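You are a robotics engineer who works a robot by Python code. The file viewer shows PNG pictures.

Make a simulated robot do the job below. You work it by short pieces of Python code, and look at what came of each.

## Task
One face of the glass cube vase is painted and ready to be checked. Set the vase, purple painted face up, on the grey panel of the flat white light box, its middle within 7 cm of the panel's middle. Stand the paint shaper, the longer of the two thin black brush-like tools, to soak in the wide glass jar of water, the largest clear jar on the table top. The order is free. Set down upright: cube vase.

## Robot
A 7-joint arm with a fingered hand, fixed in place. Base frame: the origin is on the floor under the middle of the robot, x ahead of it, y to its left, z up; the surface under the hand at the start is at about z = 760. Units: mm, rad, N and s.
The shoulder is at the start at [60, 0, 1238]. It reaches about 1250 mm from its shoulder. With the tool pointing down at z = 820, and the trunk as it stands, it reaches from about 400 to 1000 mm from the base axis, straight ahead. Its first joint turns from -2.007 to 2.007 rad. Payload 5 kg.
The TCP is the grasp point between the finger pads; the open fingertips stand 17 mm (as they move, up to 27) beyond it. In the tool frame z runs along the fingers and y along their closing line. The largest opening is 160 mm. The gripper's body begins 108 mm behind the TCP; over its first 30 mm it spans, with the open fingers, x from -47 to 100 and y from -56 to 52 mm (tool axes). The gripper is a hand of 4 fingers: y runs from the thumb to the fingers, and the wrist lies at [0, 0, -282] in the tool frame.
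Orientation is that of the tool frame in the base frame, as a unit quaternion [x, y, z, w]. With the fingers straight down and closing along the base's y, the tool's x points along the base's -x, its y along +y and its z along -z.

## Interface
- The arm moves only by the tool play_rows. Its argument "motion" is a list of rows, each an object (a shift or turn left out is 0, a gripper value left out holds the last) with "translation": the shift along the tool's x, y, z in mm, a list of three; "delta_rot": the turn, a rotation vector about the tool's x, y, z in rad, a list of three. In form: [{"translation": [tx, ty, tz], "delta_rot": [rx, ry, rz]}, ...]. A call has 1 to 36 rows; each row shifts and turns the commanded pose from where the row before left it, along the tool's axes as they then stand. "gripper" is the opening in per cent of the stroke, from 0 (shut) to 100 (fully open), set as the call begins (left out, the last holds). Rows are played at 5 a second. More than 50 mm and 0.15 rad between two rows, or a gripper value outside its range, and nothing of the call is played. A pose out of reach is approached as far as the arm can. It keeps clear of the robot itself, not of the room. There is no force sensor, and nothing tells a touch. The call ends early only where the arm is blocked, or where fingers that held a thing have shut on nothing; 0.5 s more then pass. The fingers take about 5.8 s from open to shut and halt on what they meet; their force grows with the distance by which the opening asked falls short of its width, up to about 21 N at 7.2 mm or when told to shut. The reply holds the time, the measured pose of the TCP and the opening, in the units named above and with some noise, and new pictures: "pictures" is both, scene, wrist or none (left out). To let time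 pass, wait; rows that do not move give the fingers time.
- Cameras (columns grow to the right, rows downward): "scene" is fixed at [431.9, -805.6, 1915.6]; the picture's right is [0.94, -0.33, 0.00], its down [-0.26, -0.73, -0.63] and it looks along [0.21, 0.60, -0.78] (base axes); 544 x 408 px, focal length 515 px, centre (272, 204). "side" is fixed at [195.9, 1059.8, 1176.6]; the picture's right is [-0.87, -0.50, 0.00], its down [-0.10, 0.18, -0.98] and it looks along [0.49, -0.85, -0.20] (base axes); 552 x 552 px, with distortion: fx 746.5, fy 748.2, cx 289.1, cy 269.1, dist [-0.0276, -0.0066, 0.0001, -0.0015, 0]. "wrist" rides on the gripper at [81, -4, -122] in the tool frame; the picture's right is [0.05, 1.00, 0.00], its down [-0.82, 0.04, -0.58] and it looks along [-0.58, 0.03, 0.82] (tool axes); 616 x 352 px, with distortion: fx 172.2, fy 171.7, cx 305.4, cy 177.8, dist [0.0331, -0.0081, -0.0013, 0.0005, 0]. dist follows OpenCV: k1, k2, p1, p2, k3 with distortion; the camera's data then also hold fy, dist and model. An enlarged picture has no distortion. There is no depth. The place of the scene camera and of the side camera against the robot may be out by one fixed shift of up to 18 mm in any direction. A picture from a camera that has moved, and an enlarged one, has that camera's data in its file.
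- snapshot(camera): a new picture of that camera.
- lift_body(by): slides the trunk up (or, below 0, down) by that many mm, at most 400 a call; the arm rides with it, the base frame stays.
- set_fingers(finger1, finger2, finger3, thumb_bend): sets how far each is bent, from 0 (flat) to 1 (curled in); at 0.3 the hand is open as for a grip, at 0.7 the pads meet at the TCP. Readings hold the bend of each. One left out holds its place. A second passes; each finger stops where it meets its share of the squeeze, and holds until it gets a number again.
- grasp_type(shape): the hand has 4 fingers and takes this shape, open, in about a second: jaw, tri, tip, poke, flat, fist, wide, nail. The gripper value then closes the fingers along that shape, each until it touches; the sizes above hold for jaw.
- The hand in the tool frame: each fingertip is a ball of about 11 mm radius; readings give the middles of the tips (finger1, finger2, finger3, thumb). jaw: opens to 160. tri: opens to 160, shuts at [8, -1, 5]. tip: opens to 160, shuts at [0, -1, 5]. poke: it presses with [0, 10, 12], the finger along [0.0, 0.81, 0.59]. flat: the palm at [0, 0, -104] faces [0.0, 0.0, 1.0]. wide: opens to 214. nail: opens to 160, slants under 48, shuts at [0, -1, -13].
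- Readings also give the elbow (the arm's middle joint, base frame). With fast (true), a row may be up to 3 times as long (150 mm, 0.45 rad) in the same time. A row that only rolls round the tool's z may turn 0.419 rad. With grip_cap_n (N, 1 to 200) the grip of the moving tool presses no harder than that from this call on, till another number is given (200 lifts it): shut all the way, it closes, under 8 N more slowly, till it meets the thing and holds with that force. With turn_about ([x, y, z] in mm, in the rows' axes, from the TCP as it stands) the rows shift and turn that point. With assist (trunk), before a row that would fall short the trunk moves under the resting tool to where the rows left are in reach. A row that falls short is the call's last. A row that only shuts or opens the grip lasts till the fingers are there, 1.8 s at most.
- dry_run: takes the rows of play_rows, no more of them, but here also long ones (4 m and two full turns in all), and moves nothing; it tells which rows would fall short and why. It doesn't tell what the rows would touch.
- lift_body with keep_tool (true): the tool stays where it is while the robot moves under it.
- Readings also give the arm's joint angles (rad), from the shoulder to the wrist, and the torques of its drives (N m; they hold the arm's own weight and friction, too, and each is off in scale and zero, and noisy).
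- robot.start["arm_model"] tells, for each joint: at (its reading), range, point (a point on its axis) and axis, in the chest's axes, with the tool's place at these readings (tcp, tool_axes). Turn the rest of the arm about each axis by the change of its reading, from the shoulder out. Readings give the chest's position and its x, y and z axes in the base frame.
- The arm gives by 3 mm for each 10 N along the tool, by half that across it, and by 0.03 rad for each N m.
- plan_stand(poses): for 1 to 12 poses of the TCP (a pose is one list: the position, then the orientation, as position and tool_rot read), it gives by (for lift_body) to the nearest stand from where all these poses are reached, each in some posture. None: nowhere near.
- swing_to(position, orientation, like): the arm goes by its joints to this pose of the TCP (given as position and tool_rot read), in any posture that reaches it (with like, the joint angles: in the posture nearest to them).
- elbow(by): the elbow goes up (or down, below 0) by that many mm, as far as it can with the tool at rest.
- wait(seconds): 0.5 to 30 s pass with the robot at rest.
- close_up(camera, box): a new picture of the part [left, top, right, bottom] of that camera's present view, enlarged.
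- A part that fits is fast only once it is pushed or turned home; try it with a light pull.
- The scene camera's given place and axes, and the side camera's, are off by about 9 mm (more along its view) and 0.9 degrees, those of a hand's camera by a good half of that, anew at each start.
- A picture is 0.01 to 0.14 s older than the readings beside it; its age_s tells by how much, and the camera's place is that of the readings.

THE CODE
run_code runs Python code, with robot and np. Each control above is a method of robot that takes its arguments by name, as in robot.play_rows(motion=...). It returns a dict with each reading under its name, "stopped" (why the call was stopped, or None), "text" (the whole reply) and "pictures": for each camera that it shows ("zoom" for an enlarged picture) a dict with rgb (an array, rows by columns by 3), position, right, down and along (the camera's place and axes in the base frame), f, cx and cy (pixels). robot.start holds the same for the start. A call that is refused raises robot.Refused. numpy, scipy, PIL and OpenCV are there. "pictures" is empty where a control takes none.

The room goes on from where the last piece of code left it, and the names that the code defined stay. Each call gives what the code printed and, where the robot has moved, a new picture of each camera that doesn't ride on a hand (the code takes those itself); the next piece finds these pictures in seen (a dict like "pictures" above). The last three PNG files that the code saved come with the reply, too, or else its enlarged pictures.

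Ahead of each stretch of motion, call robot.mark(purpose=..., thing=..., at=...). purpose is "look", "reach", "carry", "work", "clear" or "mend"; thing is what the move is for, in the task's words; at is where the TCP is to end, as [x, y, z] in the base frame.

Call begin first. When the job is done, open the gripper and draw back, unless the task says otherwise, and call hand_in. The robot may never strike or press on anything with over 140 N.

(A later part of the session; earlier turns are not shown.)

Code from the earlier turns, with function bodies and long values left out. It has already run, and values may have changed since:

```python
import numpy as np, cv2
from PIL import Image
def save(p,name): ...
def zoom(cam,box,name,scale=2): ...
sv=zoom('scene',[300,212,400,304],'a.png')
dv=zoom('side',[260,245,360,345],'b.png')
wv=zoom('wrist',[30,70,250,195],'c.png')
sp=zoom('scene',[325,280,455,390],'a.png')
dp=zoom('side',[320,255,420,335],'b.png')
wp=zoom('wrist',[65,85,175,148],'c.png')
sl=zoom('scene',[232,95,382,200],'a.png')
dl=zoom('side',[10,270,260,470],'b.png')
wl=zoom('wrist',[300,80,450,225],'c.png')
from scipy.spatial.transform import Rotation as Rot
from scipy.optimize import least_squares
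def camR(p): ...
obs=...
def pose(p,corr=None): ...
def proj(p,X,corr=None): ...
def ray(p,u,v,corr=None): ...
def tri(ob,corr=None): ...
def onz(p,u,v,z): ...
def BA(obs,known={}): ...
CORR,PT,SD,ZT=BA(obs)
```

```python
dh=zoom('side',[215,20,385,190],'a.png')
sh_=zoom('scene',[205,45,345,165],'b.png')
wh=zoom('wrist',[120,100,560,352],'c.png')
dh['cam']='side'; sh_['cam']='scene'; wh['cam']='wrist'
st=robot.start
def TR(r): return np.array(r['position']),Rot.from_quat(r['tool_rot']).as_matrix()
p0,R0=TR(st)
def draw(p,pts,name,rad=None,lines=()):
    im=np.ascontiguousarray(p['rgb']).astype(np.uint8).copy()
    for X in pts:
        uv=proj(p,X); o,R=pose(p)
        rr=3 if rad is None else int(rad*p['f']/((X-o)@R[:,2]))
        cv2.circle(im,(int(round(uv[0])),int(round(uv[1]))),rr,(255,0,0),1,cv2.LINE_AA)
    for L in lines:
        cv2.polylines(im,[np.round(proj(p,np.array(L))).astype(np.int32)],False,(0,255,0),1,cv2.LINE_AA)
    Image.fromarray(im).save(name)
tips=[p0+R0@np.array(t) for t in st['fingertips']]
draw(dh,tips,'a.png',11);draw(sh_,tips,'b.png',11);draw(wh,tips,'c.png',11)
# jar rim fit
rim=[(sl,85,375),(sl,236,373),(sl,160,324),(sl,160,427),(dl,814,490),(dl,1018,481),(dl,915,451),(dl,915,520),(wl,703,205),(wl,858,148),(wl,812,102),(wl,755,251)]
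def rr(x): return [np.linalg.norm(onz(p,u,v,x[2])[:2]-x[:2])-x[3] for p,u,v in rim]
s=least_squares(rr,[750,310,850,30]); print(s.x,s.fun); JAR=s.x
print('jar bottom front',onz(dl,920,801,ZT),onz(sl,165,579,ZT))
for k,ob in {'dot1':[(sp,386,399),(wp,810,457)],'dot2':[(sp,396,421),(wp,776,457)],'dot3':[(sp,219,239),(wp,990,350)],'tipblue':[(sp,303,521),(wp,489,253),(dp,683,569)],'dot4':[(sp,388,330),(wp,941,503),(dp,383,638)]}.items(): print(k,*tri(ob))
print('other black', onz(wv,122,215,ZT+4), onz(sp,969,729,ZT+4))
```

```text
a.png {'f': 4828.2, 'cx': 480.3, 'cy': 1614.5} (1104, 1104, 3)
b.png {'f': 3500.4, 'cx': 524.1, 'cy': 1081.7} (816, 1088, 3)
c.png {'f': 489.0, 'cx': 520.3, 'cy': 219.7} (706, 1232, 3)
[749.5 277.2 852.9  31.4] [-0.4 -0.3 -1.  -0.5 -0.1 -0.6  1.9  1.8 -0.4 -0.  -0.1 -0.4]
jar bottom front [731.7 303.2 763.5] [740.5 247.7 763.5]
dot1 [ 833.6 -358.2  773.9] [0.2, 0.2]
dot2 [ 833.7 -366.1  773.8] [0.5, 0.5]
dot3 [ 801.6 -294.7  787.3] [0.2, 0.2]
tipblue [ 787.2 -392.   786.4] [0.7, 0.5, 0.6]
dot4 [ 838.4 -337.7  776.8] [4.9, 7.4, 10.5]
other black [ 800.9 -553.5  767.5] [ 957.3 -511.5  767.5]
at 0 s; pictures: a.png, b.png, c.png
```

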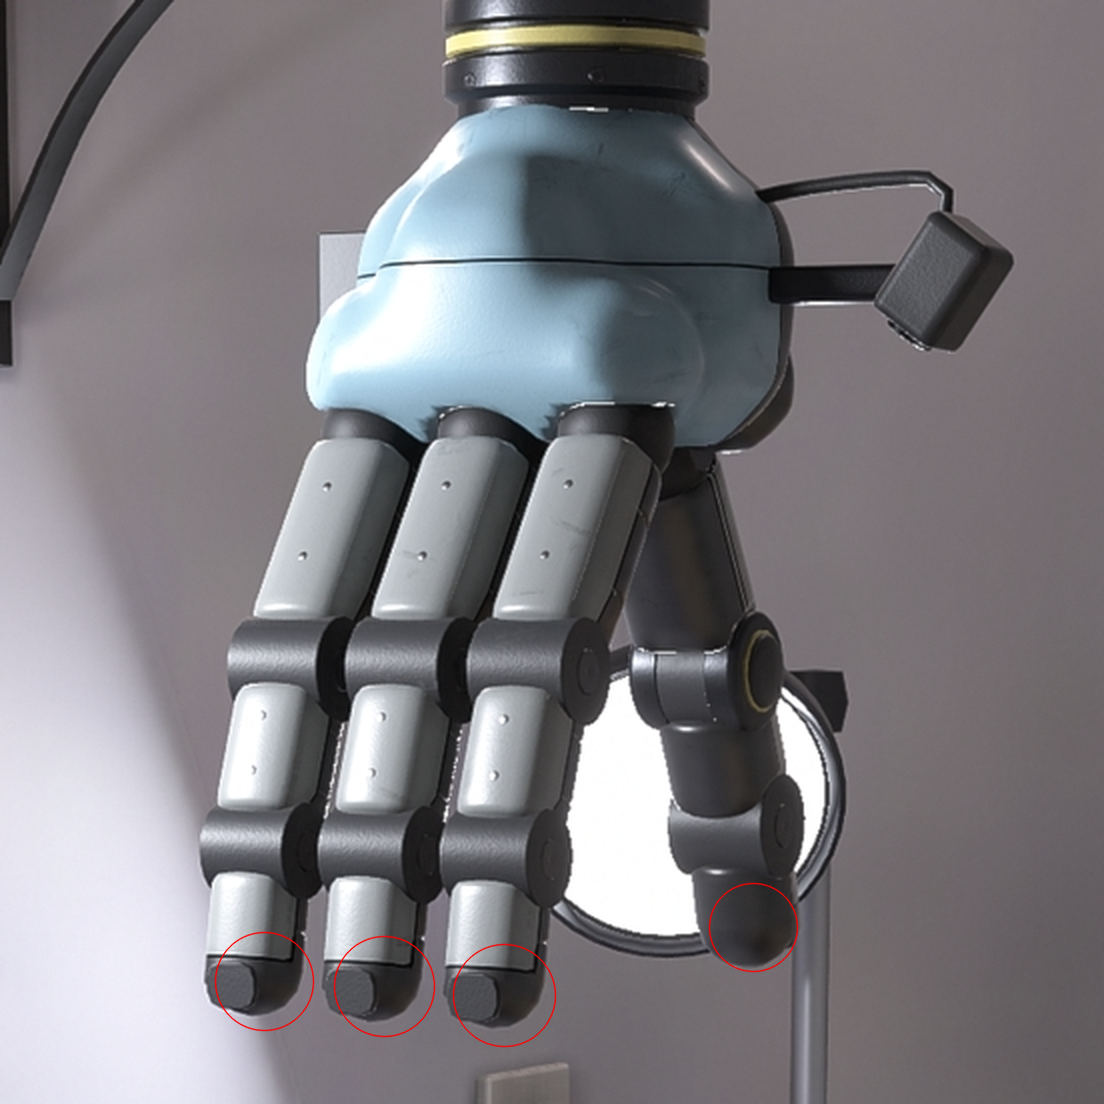

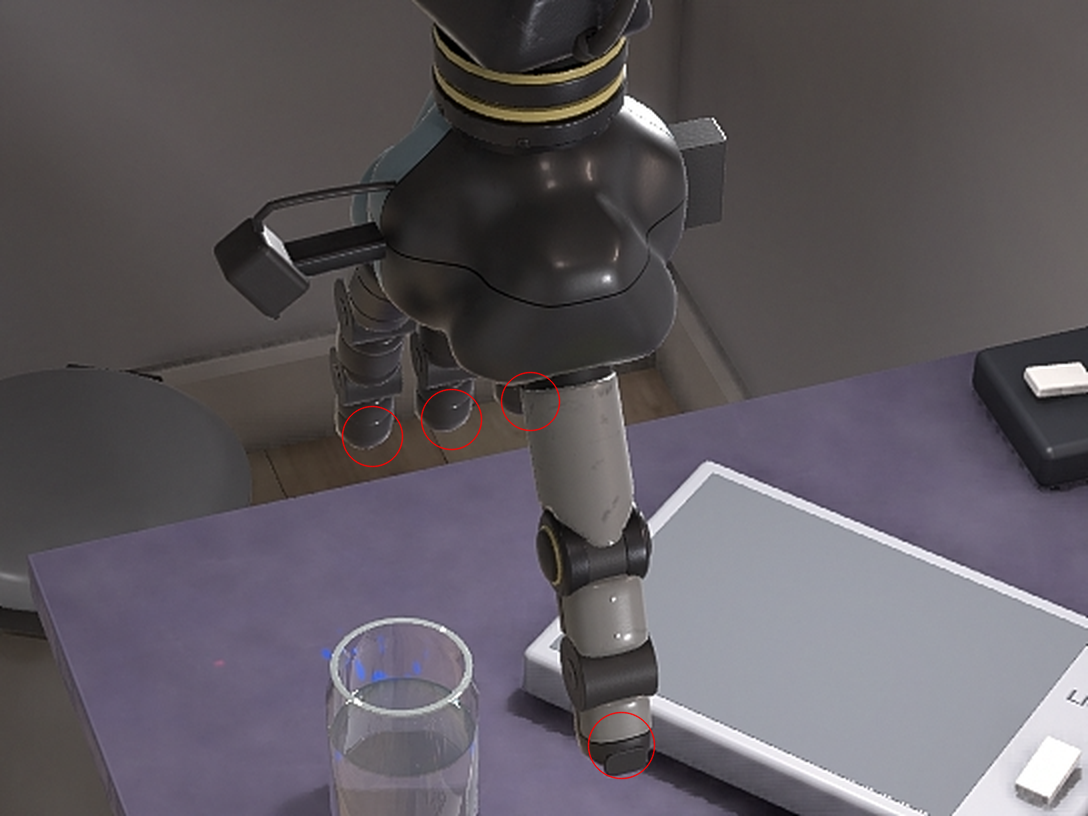

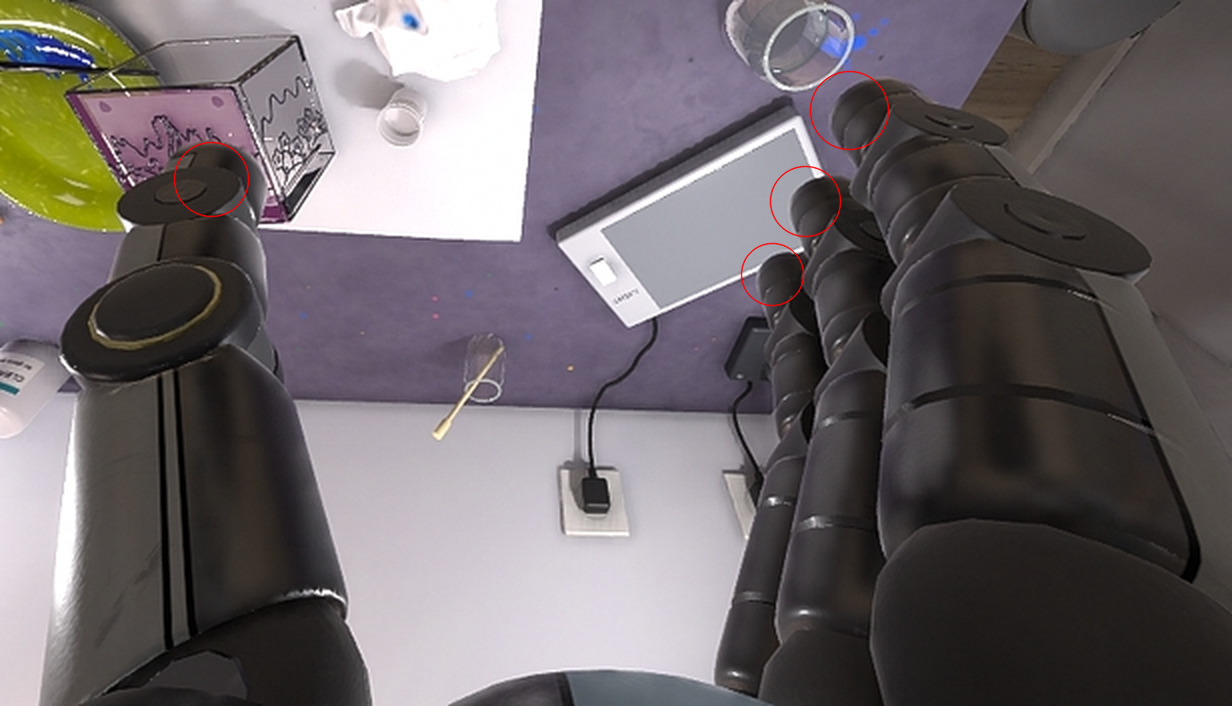

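```python
kn={'f_pip':[(dh,587,675),(sh_,341,303),(wh,1045,220)],'f_dip':[(dh,551,857),(sh_,337,371),(wh,945,120)],'th_pip':[(dh,764,665),(sh_,546,555),(wh,157,303)],'th_dip':[(dh,791,820),(sh_,569,672),(wh,180,192)],
'f1':[(dh,497,978),(sh_,365,420)],'f2':[(dh,374,972),(sh_,444,404)],'thb':[(dh,747,918),(sh_,616,738)]}
for k,ob in kn.items():
    X,e=tri(ob); print(k,(X-p0)@R0,e, (tri(ob[:2])[0]-p0)@R0)
obs2=dict(obs); obs2.update(kn)
known={'f1':(tips[0],np.array([0.7,3,3])),'f2':(tips[1],np.array([0.7,3,3])),'thb':(tips[3],np.array([0.7,3,3]))}
CORR,PT,SD,ZT=BA(obs2,known)
for k in PT: 
    if not k.startswith('t_'): print(k,PT[k] if k not in kn else (PT[k]-p0)@R0,SD[k],tri(obs2[k])[1])
s=least_squares(rr,[750,310,850,30]); print(s.x,s.fun); JAR=s.x
```

```text
f_pip [ 42.3  78.4 -61.1] [1.5, 2.0, 1.6] [ 43.3  80.3 -60.9]
f_dip [ 41.4  90.9 -22.8] [0.7, 1.4, 1.1] [ 42.1  92.3 -22.7]
th_pip [ 16.2 -62.8 -60.9] [0.5, 1.1, 0.9] [ 16.6 -62.2 -60.3]
th_dip [ 14.4 -80.6 -23.8] [0.7, 0.4, 1.0] [ 14.9 -80.4 -23.5]
f1 [31.2 94.8  3.5] [0.0, 0.0] [31.2 94.8  3.5]
f2 [ 0.9 94.8  3.6] [0.2, 0.2] [ 0.9 94.8  3.6]
thb [  0.1 -89.    1.9] [0.9, 0.9] [  0.1 -89.    1.9]
cost 41.83093889860652 zt 761.9518133675766 shift [ 0.7  1.1 -6.4]
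scene [-1.5  4.5  7.9] [0.92, 0.0, -0.46]
side [-3.4  8.   3.3] [-0.09, 0.47, -0.38]
wrist [-2.  -1.9  2.9] [-0.3, -0.01, -0.3]
A [ 785.7 -130.6  888. ] [1.2 2.1 2. ] [1.4, 1.5, 0.9]
B [ 797.9 -250.7  889.6] [1.4 2.4 2. ] [0.4, 0.2, 0.2]
C [ 914.  -239.1  889.1] [1.7 2.5 2.1] [0.9, 0.9]
D [ 902.2 -119.9  888.3] [1.5 2.1 2. ] [0.4, 0.6, 0.7]
Ab [ 784.3 -131.9  767.9] [1.3 2.1 2.3] [0.3, 0.4, 0.5]
Bb [ 796.8 -251.3  769.5] [1.5 2.4 2.4] [0.2, 0.4, 0.4]
tip [ 817.7 -481.   792.2] [1.8 3.1 2.2] [0.1, 0.2, 0.2]
end [ 818.8 -253.5  789.7] [1.4 2.3 2.1] [0.6, 1.1, 1.0]
fer [ 817.1 -417.2  793. ] [1.7 2.8 2.2] [0.6, 0.6, 0.3]
fer2 [ 817.2 -458.6  793.7] [1.8 3.  2.2] [0.5, 0.5, 0.2]
P1 [965.6 162.2 791.4] [1.5 1.9 2.1] [0.7, 0.2, 0.9]
P2 [1082.   254.4  791. ] [2.  2.1 2.2] [0.4, 0.3, 0.1]
P3 [953.1 417.4 790.8] [1.7 2.4 2.2] [0.5, 0.5]
P4 [836.7 326.  791.4] [1.1 2.  2.1] [0.2, 0.1, 0.3]
paper [1008.7   77.3  762.3] [1.7 1.9 2.2] [0.2, 0.1, 0.3]
paper2 [ 706.9 -334.2  774.2] [1.5 2.7 2.3] [0.1, 0.1]
f_pip [ 41.9  76.  -58.8] [0.6 1.6 1.6] [1.3, 1.2, 0.5]
f_dip [ 41.1  88.4 -20.5] [0.6 1.6 1.5] [0.4, 0.8, 0.4]
th_pip [ 15.7 -65.7 -58.4] [0.6 1.6 1.6] [0.7, 1.0, 0.3]
th_dip [ 14.1 -83.3 -21.4] [0.6 1.6 1.5] [0.5, 0.2, 0.5]
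f1 [30.3 91.3  5.6] [0.5 1.6 1.5] [0.1, 0.1]
f2 [ 0.1 91.3  5.7] [0.5 1.6 1.5] [0.3, 0.3]
thb [ -0.3 -92.3   3.8] [0.5 1.6 1.5] [1.0, 1.0]
[749.3 274.4 851.3  31.3] [-0.9  0.1 -1.  -0.5 -0.1 -0.6  2.   1.8 -0.6  0.1  0.3 -0.8]
at 0 s; pictures: none, as the robot has not moved
```

```python
from scipy.spatial.transform import Slerp
from scipy.interpolate import BSpline
RD=Rot.from_quat([0,1,0,0]).as_matrix()
def Rz(d): return Rot.from_euler('z',d,degrees=True).as_matrix()
def Rx(d): return Rot.from_euler('x',d,degrees=True).as_matrix()
def Ry(d): return Rot.from_euler('y',d,degrees=True).as_matrix()
CMD=[np.array([733.6,65.8,1096.4]),RD.copy()]
def plan(way,start=None,step=35,astep=0.11,blend=40,ramp=3):
    """way: list of (p,R). Polyline with rounded corners, eased speed."""
    start=CMD if start is None else start
    W=[(np.array(start[0],float),start[1])]+[(np.array(p,float),R) for p,R in way]
    L=[max(np.linalg.norm(b[0]-a[0]),Rot.from_matrix(a[1].T@b[1]).magnitude()*step/astep,1e-6) for a,b in zip(W[:-1],W[1:])]
    S=np.r_[0,np.cumsum(L)]; P=np.array([w[0] for w in W]); sl_=Slerp(S,Rot.from_matrix(np.array([w[1] for w in W])))
    def lin(s): s=min(max(s,0),S[-1]); return np.array([np.interp(s,S,P[:,i]) for i in range(3)]),sl_(s)
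    def mix(a,b,t): return a[0]*(1-t)+b[0]*t, a[1]*Rot.from_rotvec((a[1].inv()*b[1]).as_rotvec()*t)
    def at(s):
        for i in range(1,len(W)-1):
            b=min(blend,L[i-1]/2,L[i]/2)
            if abs(s-S[i])<b:
                t=(s-S[i]+b)/(2*b); A,B,C=lin(S[i]-b),lin(S[i]),lin(S[i]+b); return mix(mix(A,B,t),mix(B,C,t),t)
        return lin(s)
    n=1
    while True:
        k=np.arange(n); v=np.minimum(1,np.minimum(k+0.7,n-k-0.3)/(ramp+0.7))
        if v.sum()*step>=S[-1]: break
        n+=1
    ss=np.cumsum(v)/v.sum()*S[-1]
    return [(at(s)[0],at(s)[1].as_matrix()) for s in ss]
def torows(poses,start=None):
    p,R=CMD if start is None else start; rows=[]
    for q,Q in poses:
        rows.append({'translation':(R.T@(q-p)).tolist(),'delta_rot':Rot.from_matrix(R.T@Q).as_rotvec().tolist()}); p,R=q,Q
    return rows
def play(poses,**kw):
    global last
    last=robot.play_rows(motion=torows(poses),**kw)
    CMD[0],CMD[1]=poses[-1][0].copy(),poses[-1][1].copy()
    p,R=TR(last); print(last['text']); print('stopped',last['stopped'],'err',p-CMD[0],np.degrees(Rot.from_matrix(R@CMD[1].T).as_rotvec()))
    return last
VC=np.mean([PT[k] for k in 'ABCD'],0); PC=np.mean([PT[k] for k in('P1','P2','P3','P4')],0); print(VC,PC)
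Rg=Rz(5.6)@RD; off=np.array([18,1,0.])
G=VC+Rz(5.6)@off; G[2]=879
Rp=Rz(38.3)@RD; PL=PC+Rz(38.3)@off; PL[2]=879+24
print(G,PL)
up=np.array([0,0,1.])
print(robot.dry_run(motion=torows([(G+60*up,Rg),(G,Rg),(G+100*up,Rg),(PL+75*up,Rp),(PL,Rp)]))['text'])
```

```text
[ 849.9 -185.1  888.7] [959.3 290.  791.2]
[ 867.8 -182.4  879. ] [972.8 301.9 903. ]
every row is in reach
fingertips at the last pose, as now bent (base frame): [[894.0, 354.0, 897.0], [917.0, 373.0, 897.0], [941.0, 392.0, 897.0], [1030.0, 230.0, 900.0]]
at 0 s; pictures: scene, side
```

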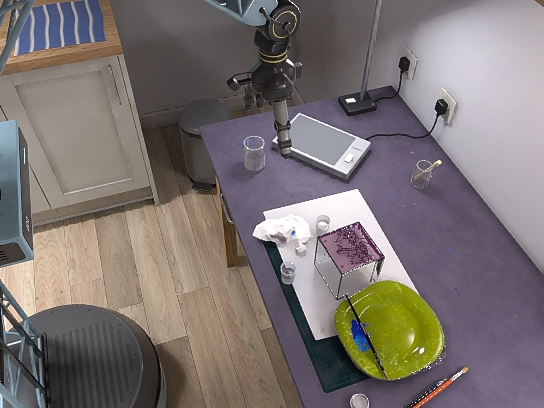

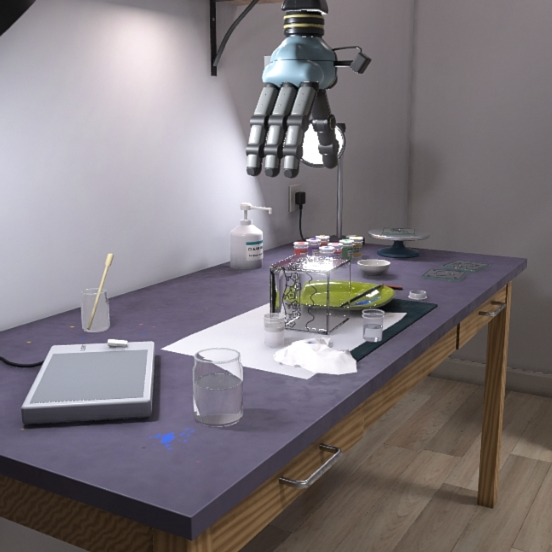

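```python
robot.mark(purpose='reach',thing='glass cube vase',at=G.tolist())
ps=plan([(G+105*up,Rg),(G+45*up,Rg)],step=42); print(len(ps))
r=play(ps,gripper=90)
def zm(cam,box,name,scale=2):
    z=zoom(cam,box,name,scale); z['cam']=cam; return z
w1=zm('wrist',[130,0,480,200],'a.png')
s1=zm('scene',[290,160,430,310],'b.png')
d1=zm('side',[235,190,385,340],'c.png')
```

```text
12
t: 2.9
position: [868.5, -182.4, 923.5]
tool_rot: [-0.048, 0.999, 0.001, 0.0]
finger_gap: 142.8
shape: jaw
bend: [0.34, 0.34, 0.34, 0.34]
fingertips: [[30.0, 81.3, 5.8], [0.6, 81.9, 6.5], [-29.7, 82.3, 6.5], [0.5, -83.9, 3.5]]
joint angles: [0.342, 1.025, 0.215, 1.246, -0.234, 0.894, -1.749]
joint torques: [0.19, -51.97, 4.41, -10.35, 0.42, 0.06, 0.21]
elbow: [483.4, -142.4, 1459.9]
joints allow a turn about the tool's z of: [5.411, -1.571]
trunk travel left (down, up): [-593.0, 397.0]
chest position: [0.6, -0.1, 1237.6]
chest axes: [[1.0, -0.0001, -0.0001], [0.0001, 1.0, 0.0001], [0.0001, -0.0001, 1.0]]
stopped None err [ 0.7 -0.  -0.5] [ 0.1  0.  -0.1]
a.png {'f': 621.2, 'cx': 618.5, 'cy': 625.7} (706, 1232, 3)
b.png {'f': 2800.2, 'cx': 65.7, 'cy': 239.9} (816, 1088, 3)
c.png {'f': 5489.4, 'cx': 397.9, 'cy': 582.5} (1104, 1104, 3)
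at 3 s; pictures: scene, side, a.png, b.png, c.png
```

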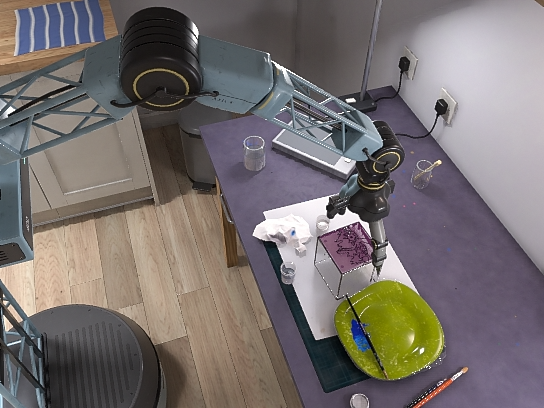

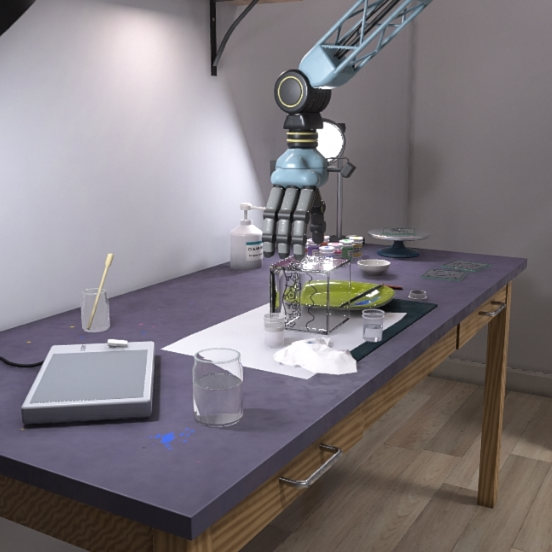

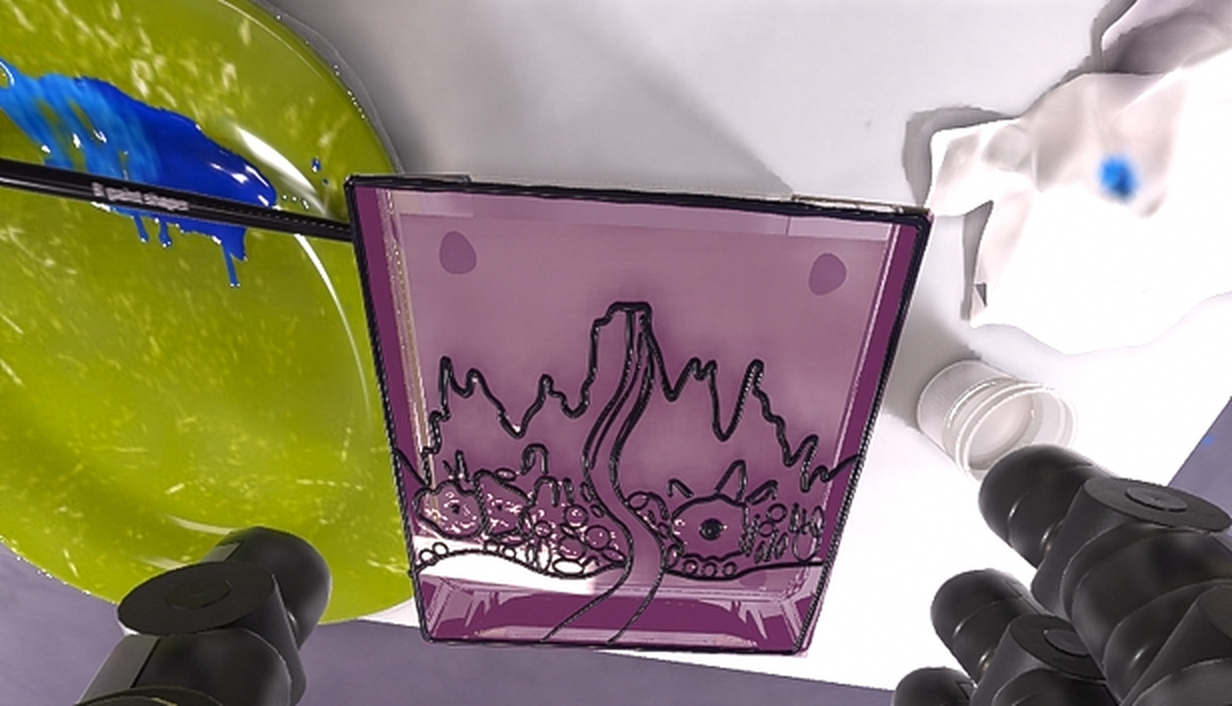

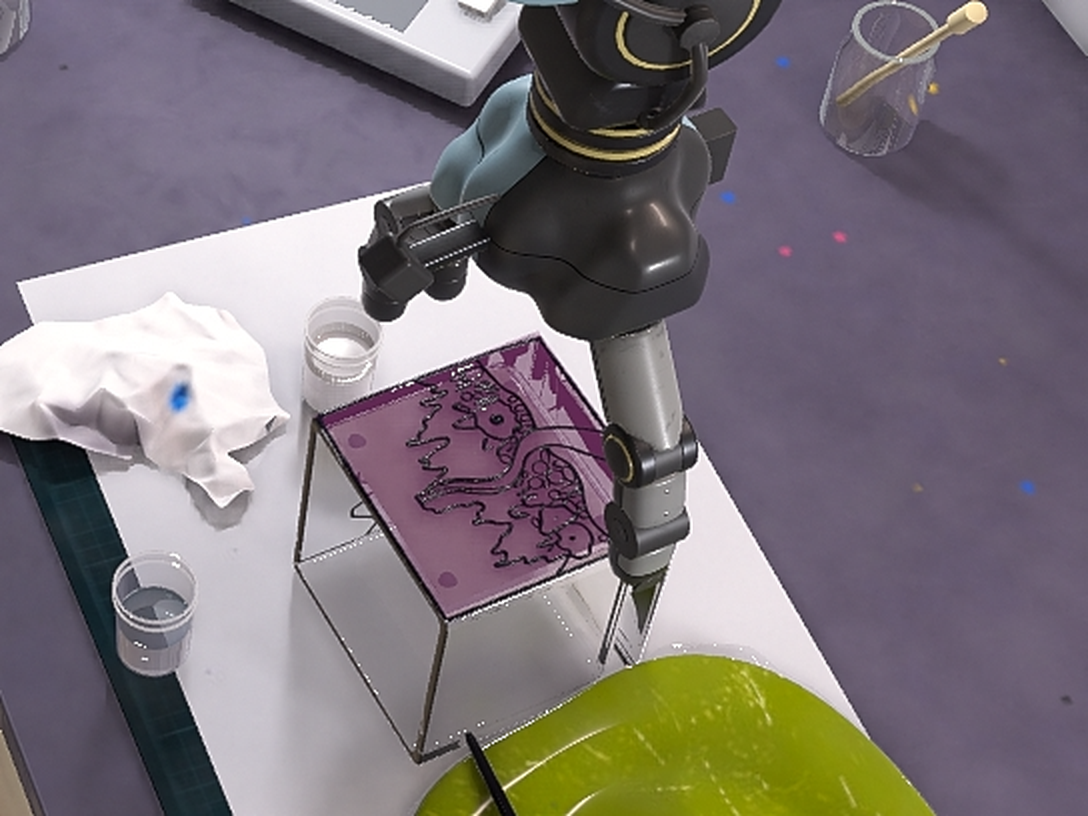

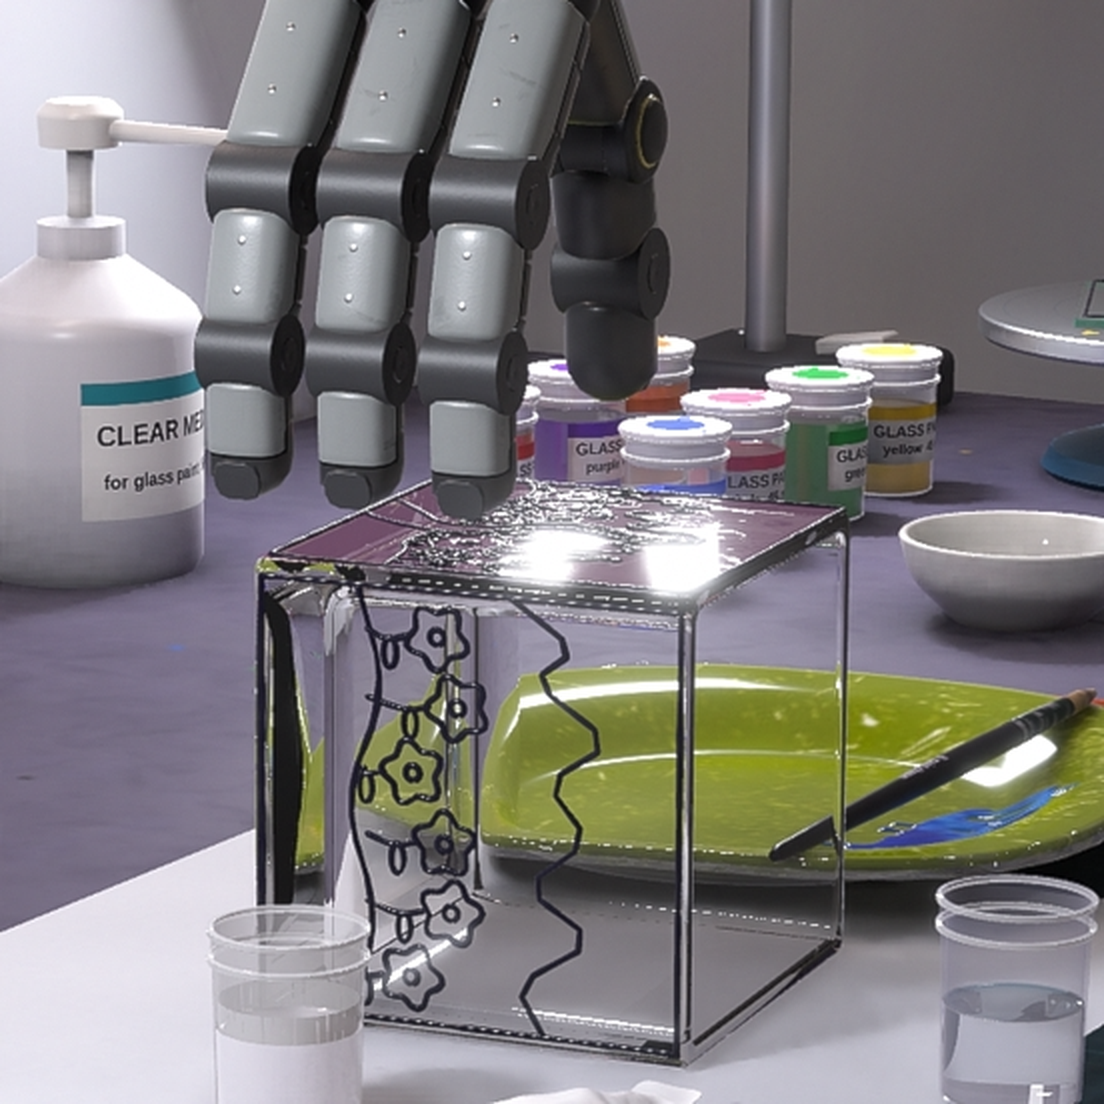

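```python
for k,(u,v) in {'A':(935,208),'B':(344,177),'C':(423,646),'D':(807,657)}.items():
    print(k,onz(w1,u,v,888.7),PT[k]); obs2[k]=obs[k]+[(w1,u,v)]
obs2['dot1']=[(sp,386,399),(wp,810,457),(w1,165,241)]
obs2['dot2']=[(sp,396,421),(wp,776,457),(w1,142,236)]
obs2['dot3']=[(sp,219,239),(wp,990,350),(w1,316,164)]
obs2['dot4']=[(sp,386,330),(wp,941,503),(w1,234,282)]
obs2['spot1']=[(sv,328,258),(wv,928,371),(w1,827,274)]
obs2['spot2']=[(sv,476,484),(wv,702,381),(w1,457,253)]
obs2['eye']=[(sv,555,222),(w1,711,529)]
obs2['t_b']=obs['t_b']+[(w1,1209,439)]
obs2['t_p1']=obs['t_p1']+[(s1,839,237)];obs2['t_p2']=obs['t_p2']+[(s1,785,252)];obs2['t_b2']=obs['t_b2']+[(s1,728,197)];obs2['t_b3']=obs['t_b3']+[(s1,783,62)]
CORR,PT,SD,ZT=BA(obs2,known)
for k in PT: 
    if not k.startswith('t_'): print(k,PT[k] if k not in kn else (PT[k]-p0)@R0,SD[k],tri(obs2[k])[1])
s=least_squares(rr,[750,310,850,30]); print(s.x); JAR=s.x
p1,R1=TR(last)
print('thumb pip',(tri([(d1,651,133),(s1,618,456)])[0]-p1)@R1,'dip',(tri([(d1,658,272),(s1,619,528),(w1,193,592)])[0]-p1)@R1)
VC=np.mean([PT[k] for k in 'ABCD'],0); PC=np.mean([PT[k] for k in('P1','P2','P3','P4')],0); print(VC,PC)
```

```text
A [ 785.  -131.9  888.7] [ 785.7 -130.6  888. ]
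B [ 798.3 -251.9  888.7] [ 797.9 -250.7  889.6]
C [ 916.9 -239.5  888.7] [ 914.  -239.1  889.1]
D [ 902.5 -119.3  888.7] [ 902.2 -119.9  888.3]
cost 55.94740563172924 zt 761.5695066448721 shift [-0.1  0.6 -5.5]
scene [-2.   4.3  3.7] [0.89, 0.05, -0.58]
side [-2.2  7.7  2.1] [-0.11, 0.4, -0.35]
wrist [-1.8 -2.   3.1] [-0.38, -0.03, -0.36]
A [ 786.2 -131.1  887.5] [0.9 1.6 1.8] [1.7, 1.1, 1.2, 1.0]
B [ 798.9 -251.5  889. ] [0.9 1.7 1.8] [0.3, 0.3, 0.3, 0.3]
C [ 915.8 -239.6  888.8] [1.1 1.7 1.8] [1.3, 0.2, 1.0]
D [ 903.1 -119.8  888.1] [1.  1.6 1.8] [0.3, 0.8, 0.8, 0.8]
Ab [ 785.4 -132.5  767.1] [1.  1.7 1.9] [0.4, 0.5, 0.6]
Bb [ 798.1 -252.3  768.6] [1.  1.8 1.9] [0.1, 0.3, 0.3]
tip [ 819.4 -482.7  791.2] [0.9 1.7 1.8] [0.2, 0.2, 0.2]
end [ 820.1 -254.4  788.9] [0.7 1.6 1.7] [0.6, 1.1, 1.1]
fer [ 818.6 -418.7  792. ] [0.8 1.7 1.7] [0.7, 0.5, 0.3]
fer2 [ 818.8 -460.3  792.7] [0.9 1.7 1.8] [0.6, 0.4, 0.2]
P1 [966.6 162.3 791.1] [1.  1.4 1.6] [0.8, 0.2, 0.9]
P2 [1083.1  254.8  790.7] [1.2 1.4 1.7] [0.3, 0.3, 0.1]
P3 [953.7 417.8 790.6] [1.2 1.5 1.7] [0.4, 0.4]
P4 [837.2 326.1 791.1] [1.  1.5 1.6] [0.2, 0.1, 0.3]
paper [1010.    77.3  761.9] [1.  1.4 1.6] [0.0, 0.2, 0.2]
paper2 [ 708.  -335.1  773.4] [0.8 1.9 1.9] [0.1, 0.1]
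f_pip [ 42.   76.2 -58.9] [0.6 1.6 1.5] [1.2, 1.4, 0.7]
f_dip [ 41.2  88.5 -20.6] [0.6 1.5 1.5] [0.4, 0.9, 0.6]
th_pip [ 15.6 -65.4 -58.4] [0.6 1.5 1.5] [0.6, 0.9, 0.3]
th_dip [ 14.  -83.1 -21.4] [0.6 1.5 1.5] [0.6, 0.2, 0.6]
f1 [30.4 91.6  5.5] [0.5 1.5 1.5] [0.1, 0.1]
f2 [ 0.2 91.6  5.7] [0.5 1.5 1.5] [0.3, 0.3]
thb [ -0.5 -92.2   3.9] [0.5 1.5 1.5] [1.0, 1.0]
dot1 [ 834.  -361.1  772.2] [0.8 1.6 1.8] [0.3, 0.4, 0.7]
dot2 [ 834.  -368.9  772.3] [0.8 1.6 1.8] [0.5, 0.1, 0.4]
dot3 [ 801.8 -297.5  785.4] [0.7 1.6 1.7] [0.1, 0.1, 0.1]
dot4 [ 844.8 -338.5  770.2] [0.8 1.6 1.8] [0.3, 0.9, 0.9]
spot1 [ 800.5 -148.8  885.2] [0.7 1.5 1.6] [0.2, 0.2, 0.3]
spot2 [ 809.  -230.1  885.4] [0.7 1.5 1.7] [0.3, 0.1, 0.3]
eye [ 863.8 -159.9  888.4] [1.2 1.7 2.6] [0.1, 0.1]
[749.6 274.3 851.   31.3]
thumb pip [ 14.1 -70.6 -62.3] dip [ 12.9 -81.1 -23.3]
[ 851.  -185.5  888.4] [960.1 290.3 790.9]
at 3 s; pictures: none, as the robot has not moved
```

```python
Rg=Rz(5.8)@RD; off=np.array([17,1,0.])
G=VC+Rz(5.8)@off; G[2]=869
robot.mark(purpose='reach',thing='glass cube vase',at=G.tolist())
r=play(plan([(G,Rg)],step=25,ramp=2))
def hold(n=1,**kw): return play([(CMD[0].copy(),CMD[1].copy())]*n,**kw)
r=hold(2,gripper=0)
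w2=zm('wrist',[100,0,510,240],'a.png')
d2=zm('side',[235,200,385,350],'c.png')
```

```text
t: 4.3
position: [868.8, -183.0, 869.7]
tool_rot: [-0.048, 0.999, 0.001, 0.0]
finger_gap: 142.8
shape: jaw
bend: [0.34, 0.34, 0.34, 0.34]
fingertips: [[30.0, 81.3, 5.8], [0.6, 81.9, 6.5], [-29.7, 82.3, 6.5], [0.5, -83.9, 3.5]]
joint angles: [0.337, 1.096, 0.206, 1.232, -0.246, 0.836, -1.744]
joint torques: [-0.05, -51.67, 4.03, -9.77, 0.5, -0.07, 0.15]
elbow: [499.5, -146.7, 1427.6]
joints allow a turn about the tool's z of: [5.411, -1.571]
trunk travel left (down, up): [-593.0, 397.0]
chest position: [0.4, -0.1, 1237.6]
chest axes: [[1.0, 0.0, 0.0], [0.0, 1.0, 0.0001], [0.0, -0.0001, 1.0]]
stopped None err [ 1.  -0.2  0.7] [ 0.1  0.  -0.3]
t: 6.4
position: [868.9, -182.9, 869.3]
tool_rot: [-0.048, 0.999, 0.001, 0.0]
finger_gap: 115.6
shape: jaw
bend: [0.42, 0.42, 0.41, 0.41]
fingertips: [[29.7, 67.0, 5.5], [0.4, 67.5, 5.8], [-30.3, 68.6, 6.2], [-0.3, -74.2, 3.2]]
joint angles: [0.337, 1.096, 0.206, 1.232, -0.244, 0.836, -1.744]
joint torques: [-0.14, -53.43, 4.82, -9.23, 0.61, 0.01, 0.13]
elbow: [499.5, -146.7, 1427.6]
joints allow a turn about the tool's z of: [5.411, -1.571]
trunk travel left (down, up): [-593.0, 397.0]
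chest position: [0.6, -0.1, 1237.6]
chest axes: [[1.0, -0.0001, -0.0002], [0.0001, 1.0, 0.0001], [0.0002, -0.0001, 1.0]]
stopped None err [ 1.1 -0.1  0.3] [ 0.1  0.  -0.3]
a.png {'f': 516.0, 'cx': 618.5, 'cy': 519.5} (706, 1232, 3)
c.png {'f': 5489.4, 'cx': 397.9, 'cy': 508.9} (1104, 1104, 3)
at 6 s; pictures: scene, side, a.png, c.png
```

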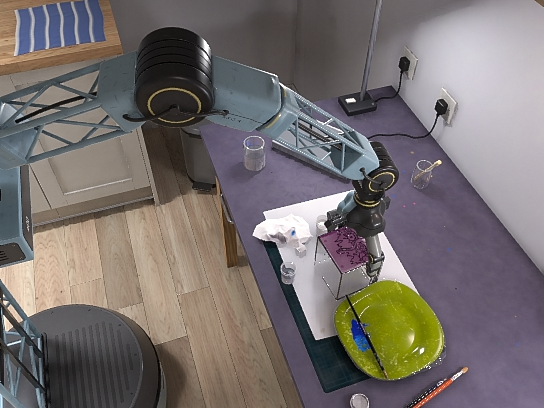

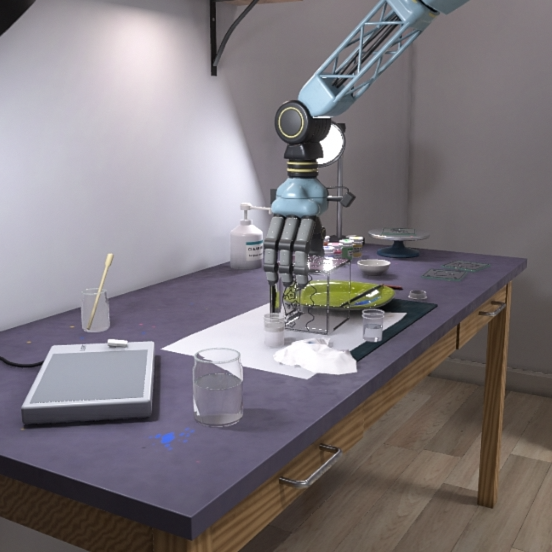

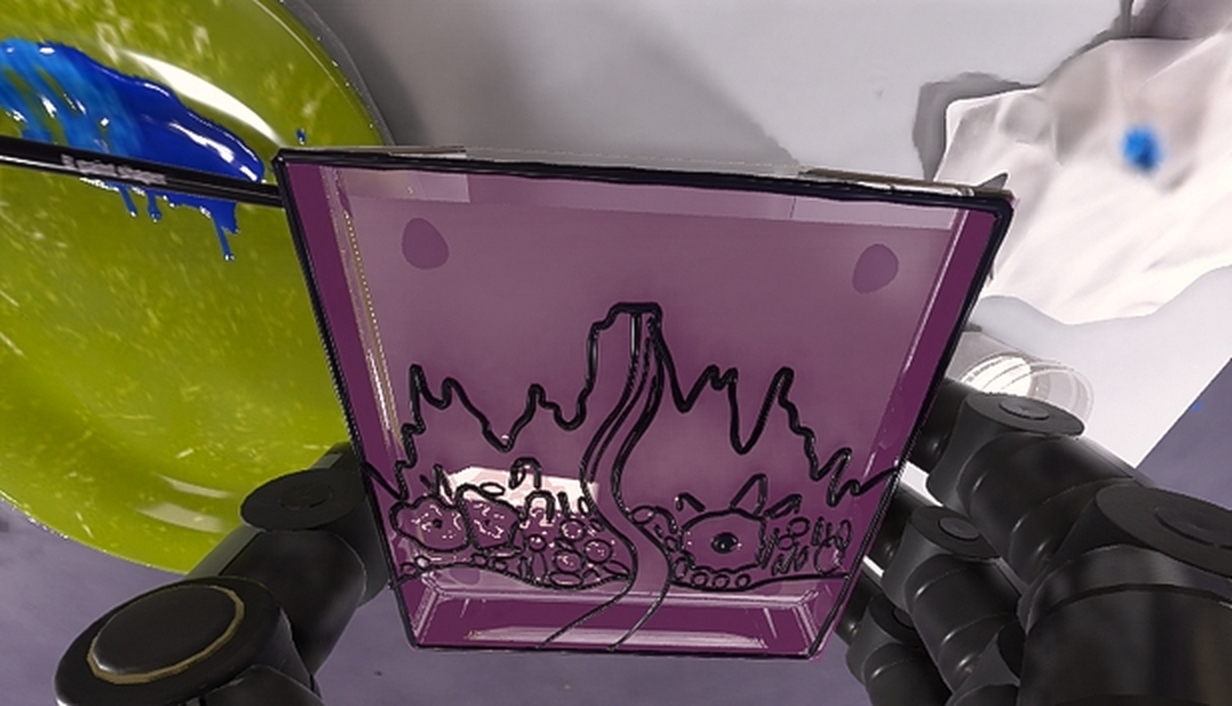

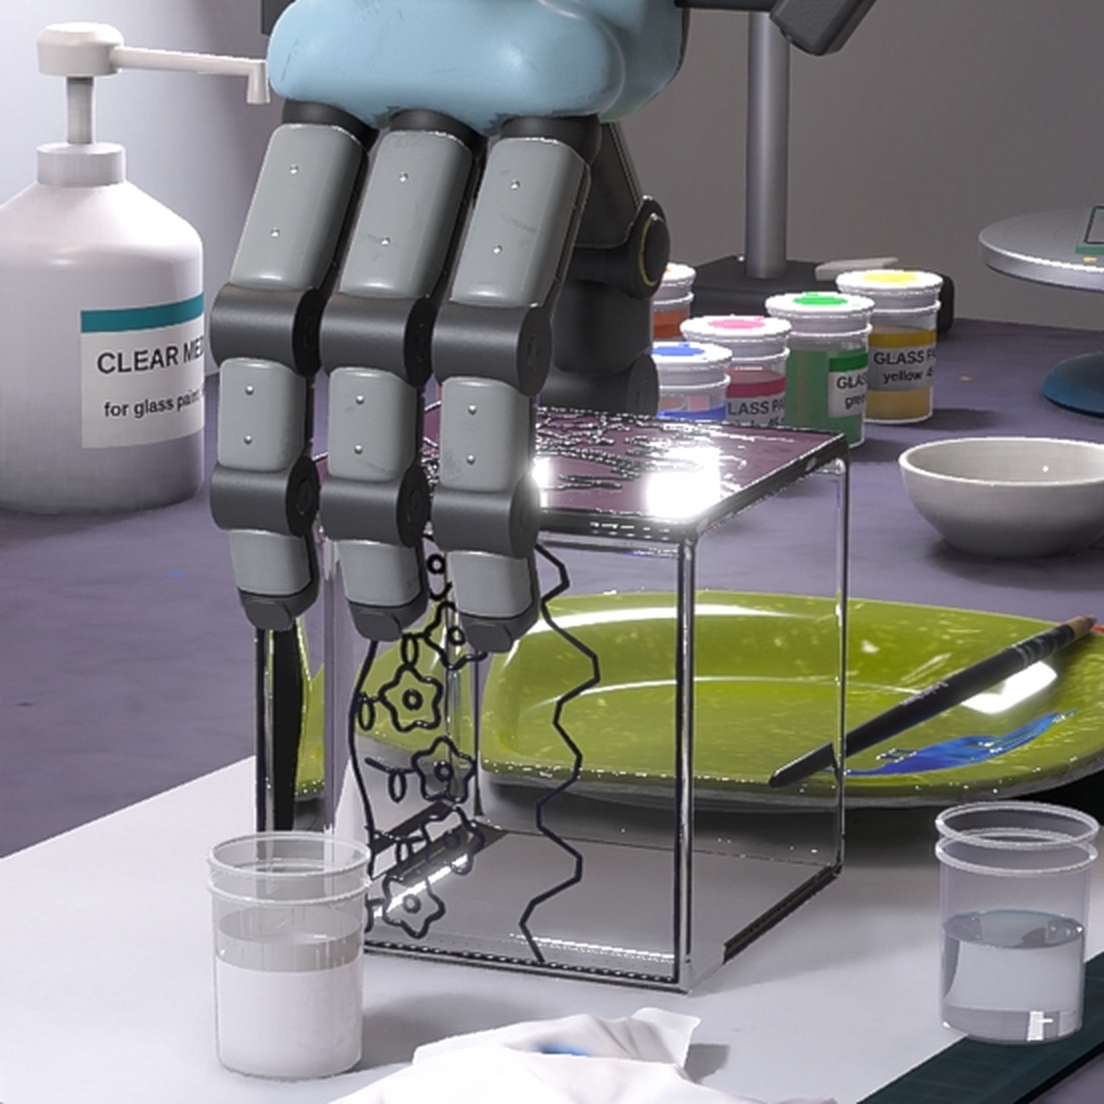

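```python
Rp=Rz(38.3)@RD; PL=PC+Rz(38.3)@np.array([18,2.5,0]); PL[2]=869+24
robot.mark(purpose='carry',thing='glass cube vase',at=PL.tolist())
r=play(plan([(G+np.array([0,5,30]),Rg)],step=14,ramp=2))
w3=zm('wrist',[100,0,510,240],'a.png')
d3=zm('side',[235,200,385,350],'c.png')
```

```text
t: 7.9
position: [867.8, -177.7, 898.8]
tool_rot: [-0.048, 0.999, 0.001, -0.001]
finger_gap: 115.5
shape: jaw
bend: [0.42, 0.42, 0.41, 0.41]
fingertips: [[29.7, 67.0, 5.5], [0.4, 67.5, 5.8], [-30.3, 68.6, 6.2], [-0.3, -74.2, 3.2]]
joint angles: [0.337, 1.052, 0.213, 1.251, -0.241, 0.864, -1.738]
joint torques: [0.62, -61.68, 4.65, -15.68, 0.29, 0.06, 0.05]
elbow: [492.9, -140.7, 1449.0]
joints allow a turn about the tool's z of: [5.411, -1.571]
trunk travel left (down, up): [-593.0, 397.0]
chest position: [1.6, -0.3, 1238.2]
chest axes: [[1.0, 0.0, -0.0008], [0.0, 1.0, 0.0002], [0.0008, -0.0002, 1.0]]
stopped None err [ 0.   0.1 -0.2] [ 0.1  0.1 -0.3]
a.png {'f': 516.0, 'cx': 618.5, 'cy': 519.5} (706, 1232, 3)
c.png {'f': 5489.4, 'cx': 397.9, 'cy': 508.9} (1104, 1104, 3)
at 8 s; pictures: scene, side, a.png, c.png
```

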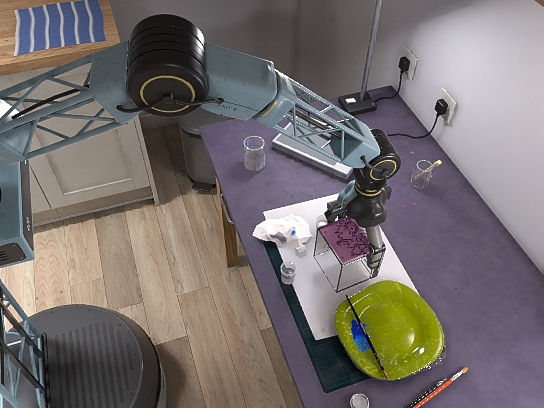

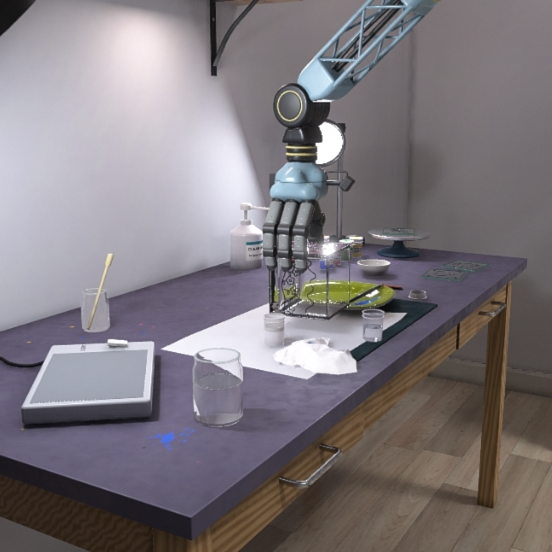

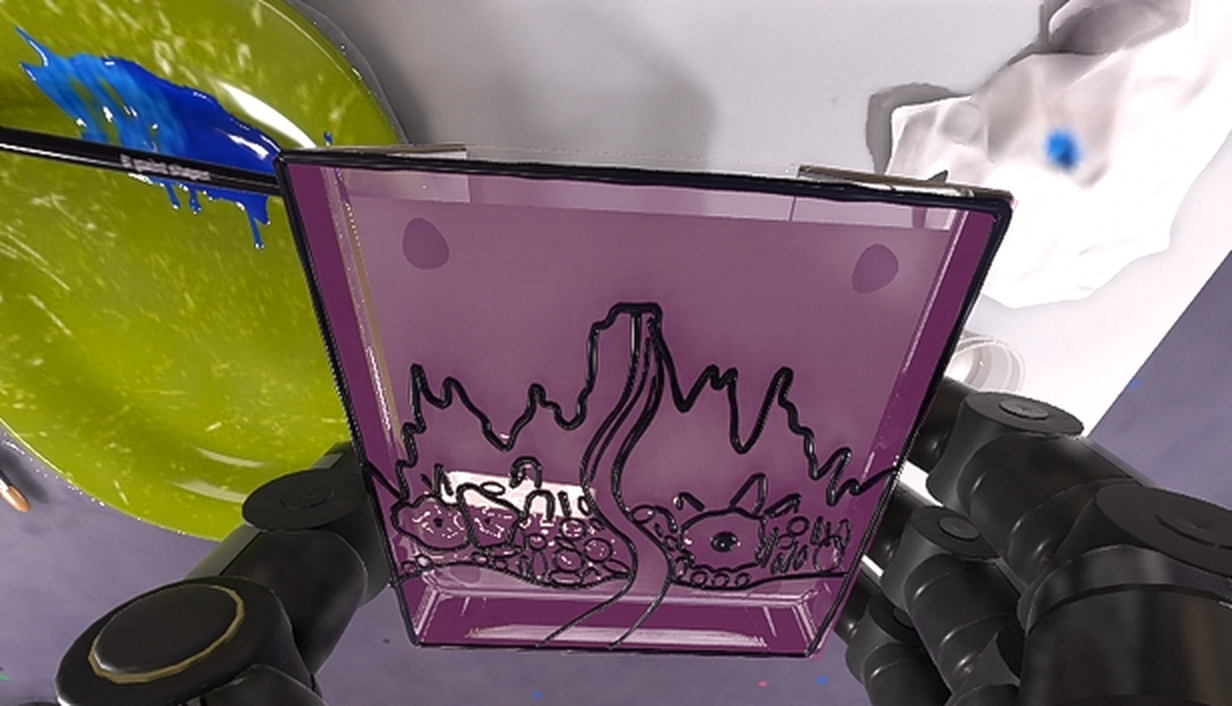

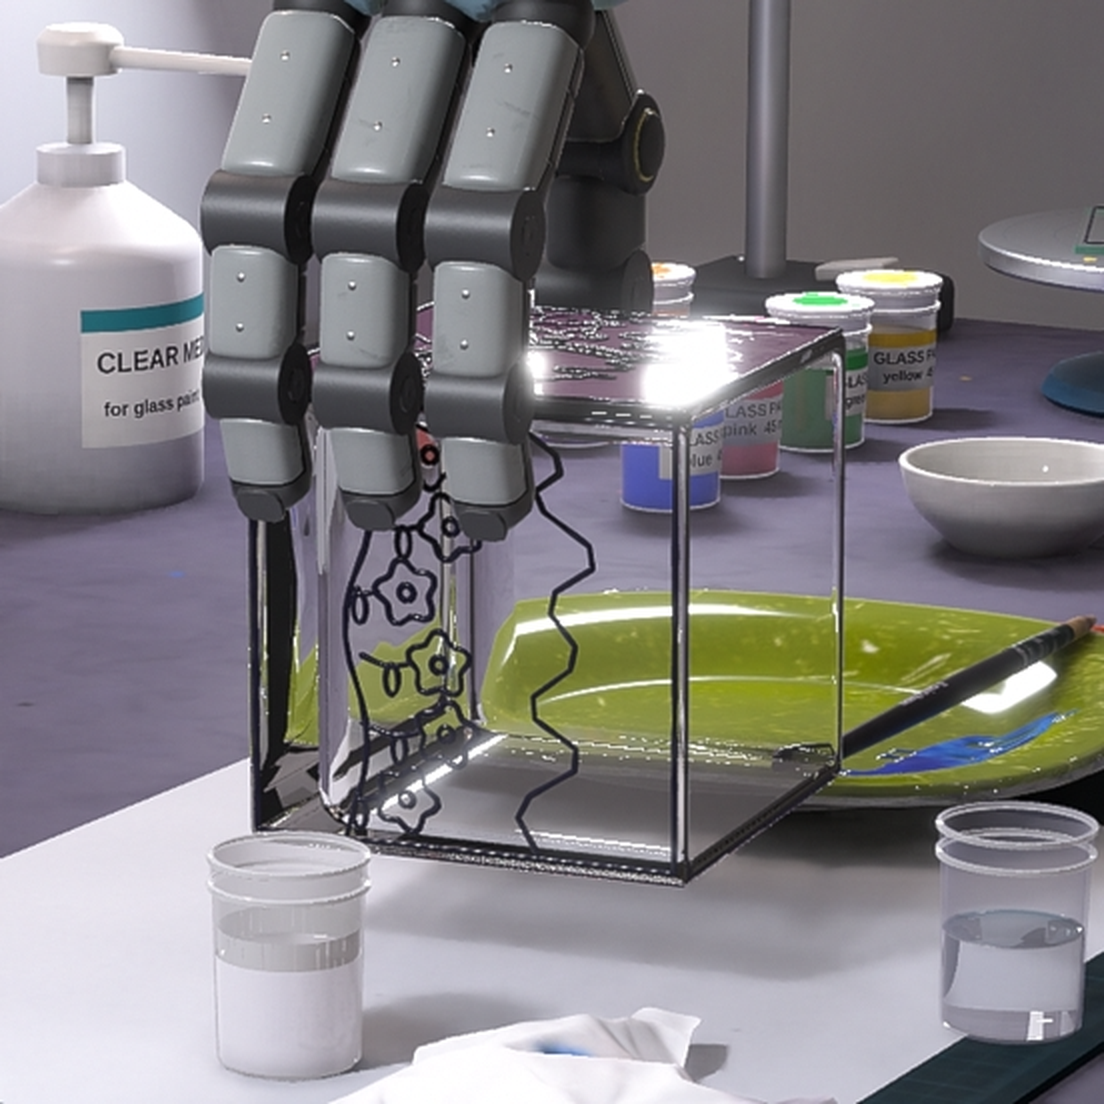

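```python
dlamp=zm('side',[0,0,200,200],'a.png',1)
sc=dict(seen['scene']); sc['cam']='scene'; sd=dict(seen['side']); sd['cam']='side'
o,d=ray(sd,14,20)
for t in range(700,1500,100): print(t,o+t*d,proj(sc,o+t*d))
print('pole base',onz(sl,945,62,ZT+30))
draw(dlamp,[np.array([PL[0],PL[1],z]) for z in (945+282,893+282)],'a.png',55)
r=robot.snapshot(camera='wrist'); im=Image.fromarray(r['pictures']['wrist']['rgb'].astype(np.uint8)); im.resize((1232,704),Image.LANCZOS).save('b.png')
```

```text
a.png {'f': 2041.7, 'cx': 795.5, 'cy': 740.0} (552, 552, 3)
700 [ 722.6  602.9 1243. ] [206.1 -36.4]
800 [ 797.5  537.5 1253.7] [238.5 -33.6]
900 [ 872.4  472.1 1264.3] [272.5 -30.7]
1000 [ 947.3  406.7 1274.9] [308.1 -27.6]
1100 [1022.2  341.4 1285.6] [345.5 -24.4]
1200 [1097.2  276.  1296.2] [384.7 -21. ]
1300 [1172.1  210.6 1306.8] [426.  -17.4]
1400 [1247.   145.2 1317.4] [469.4 -13.7]
pole base [1183.4  421.5  791.6]
at 8 s; pictures: a.png, b.png
```

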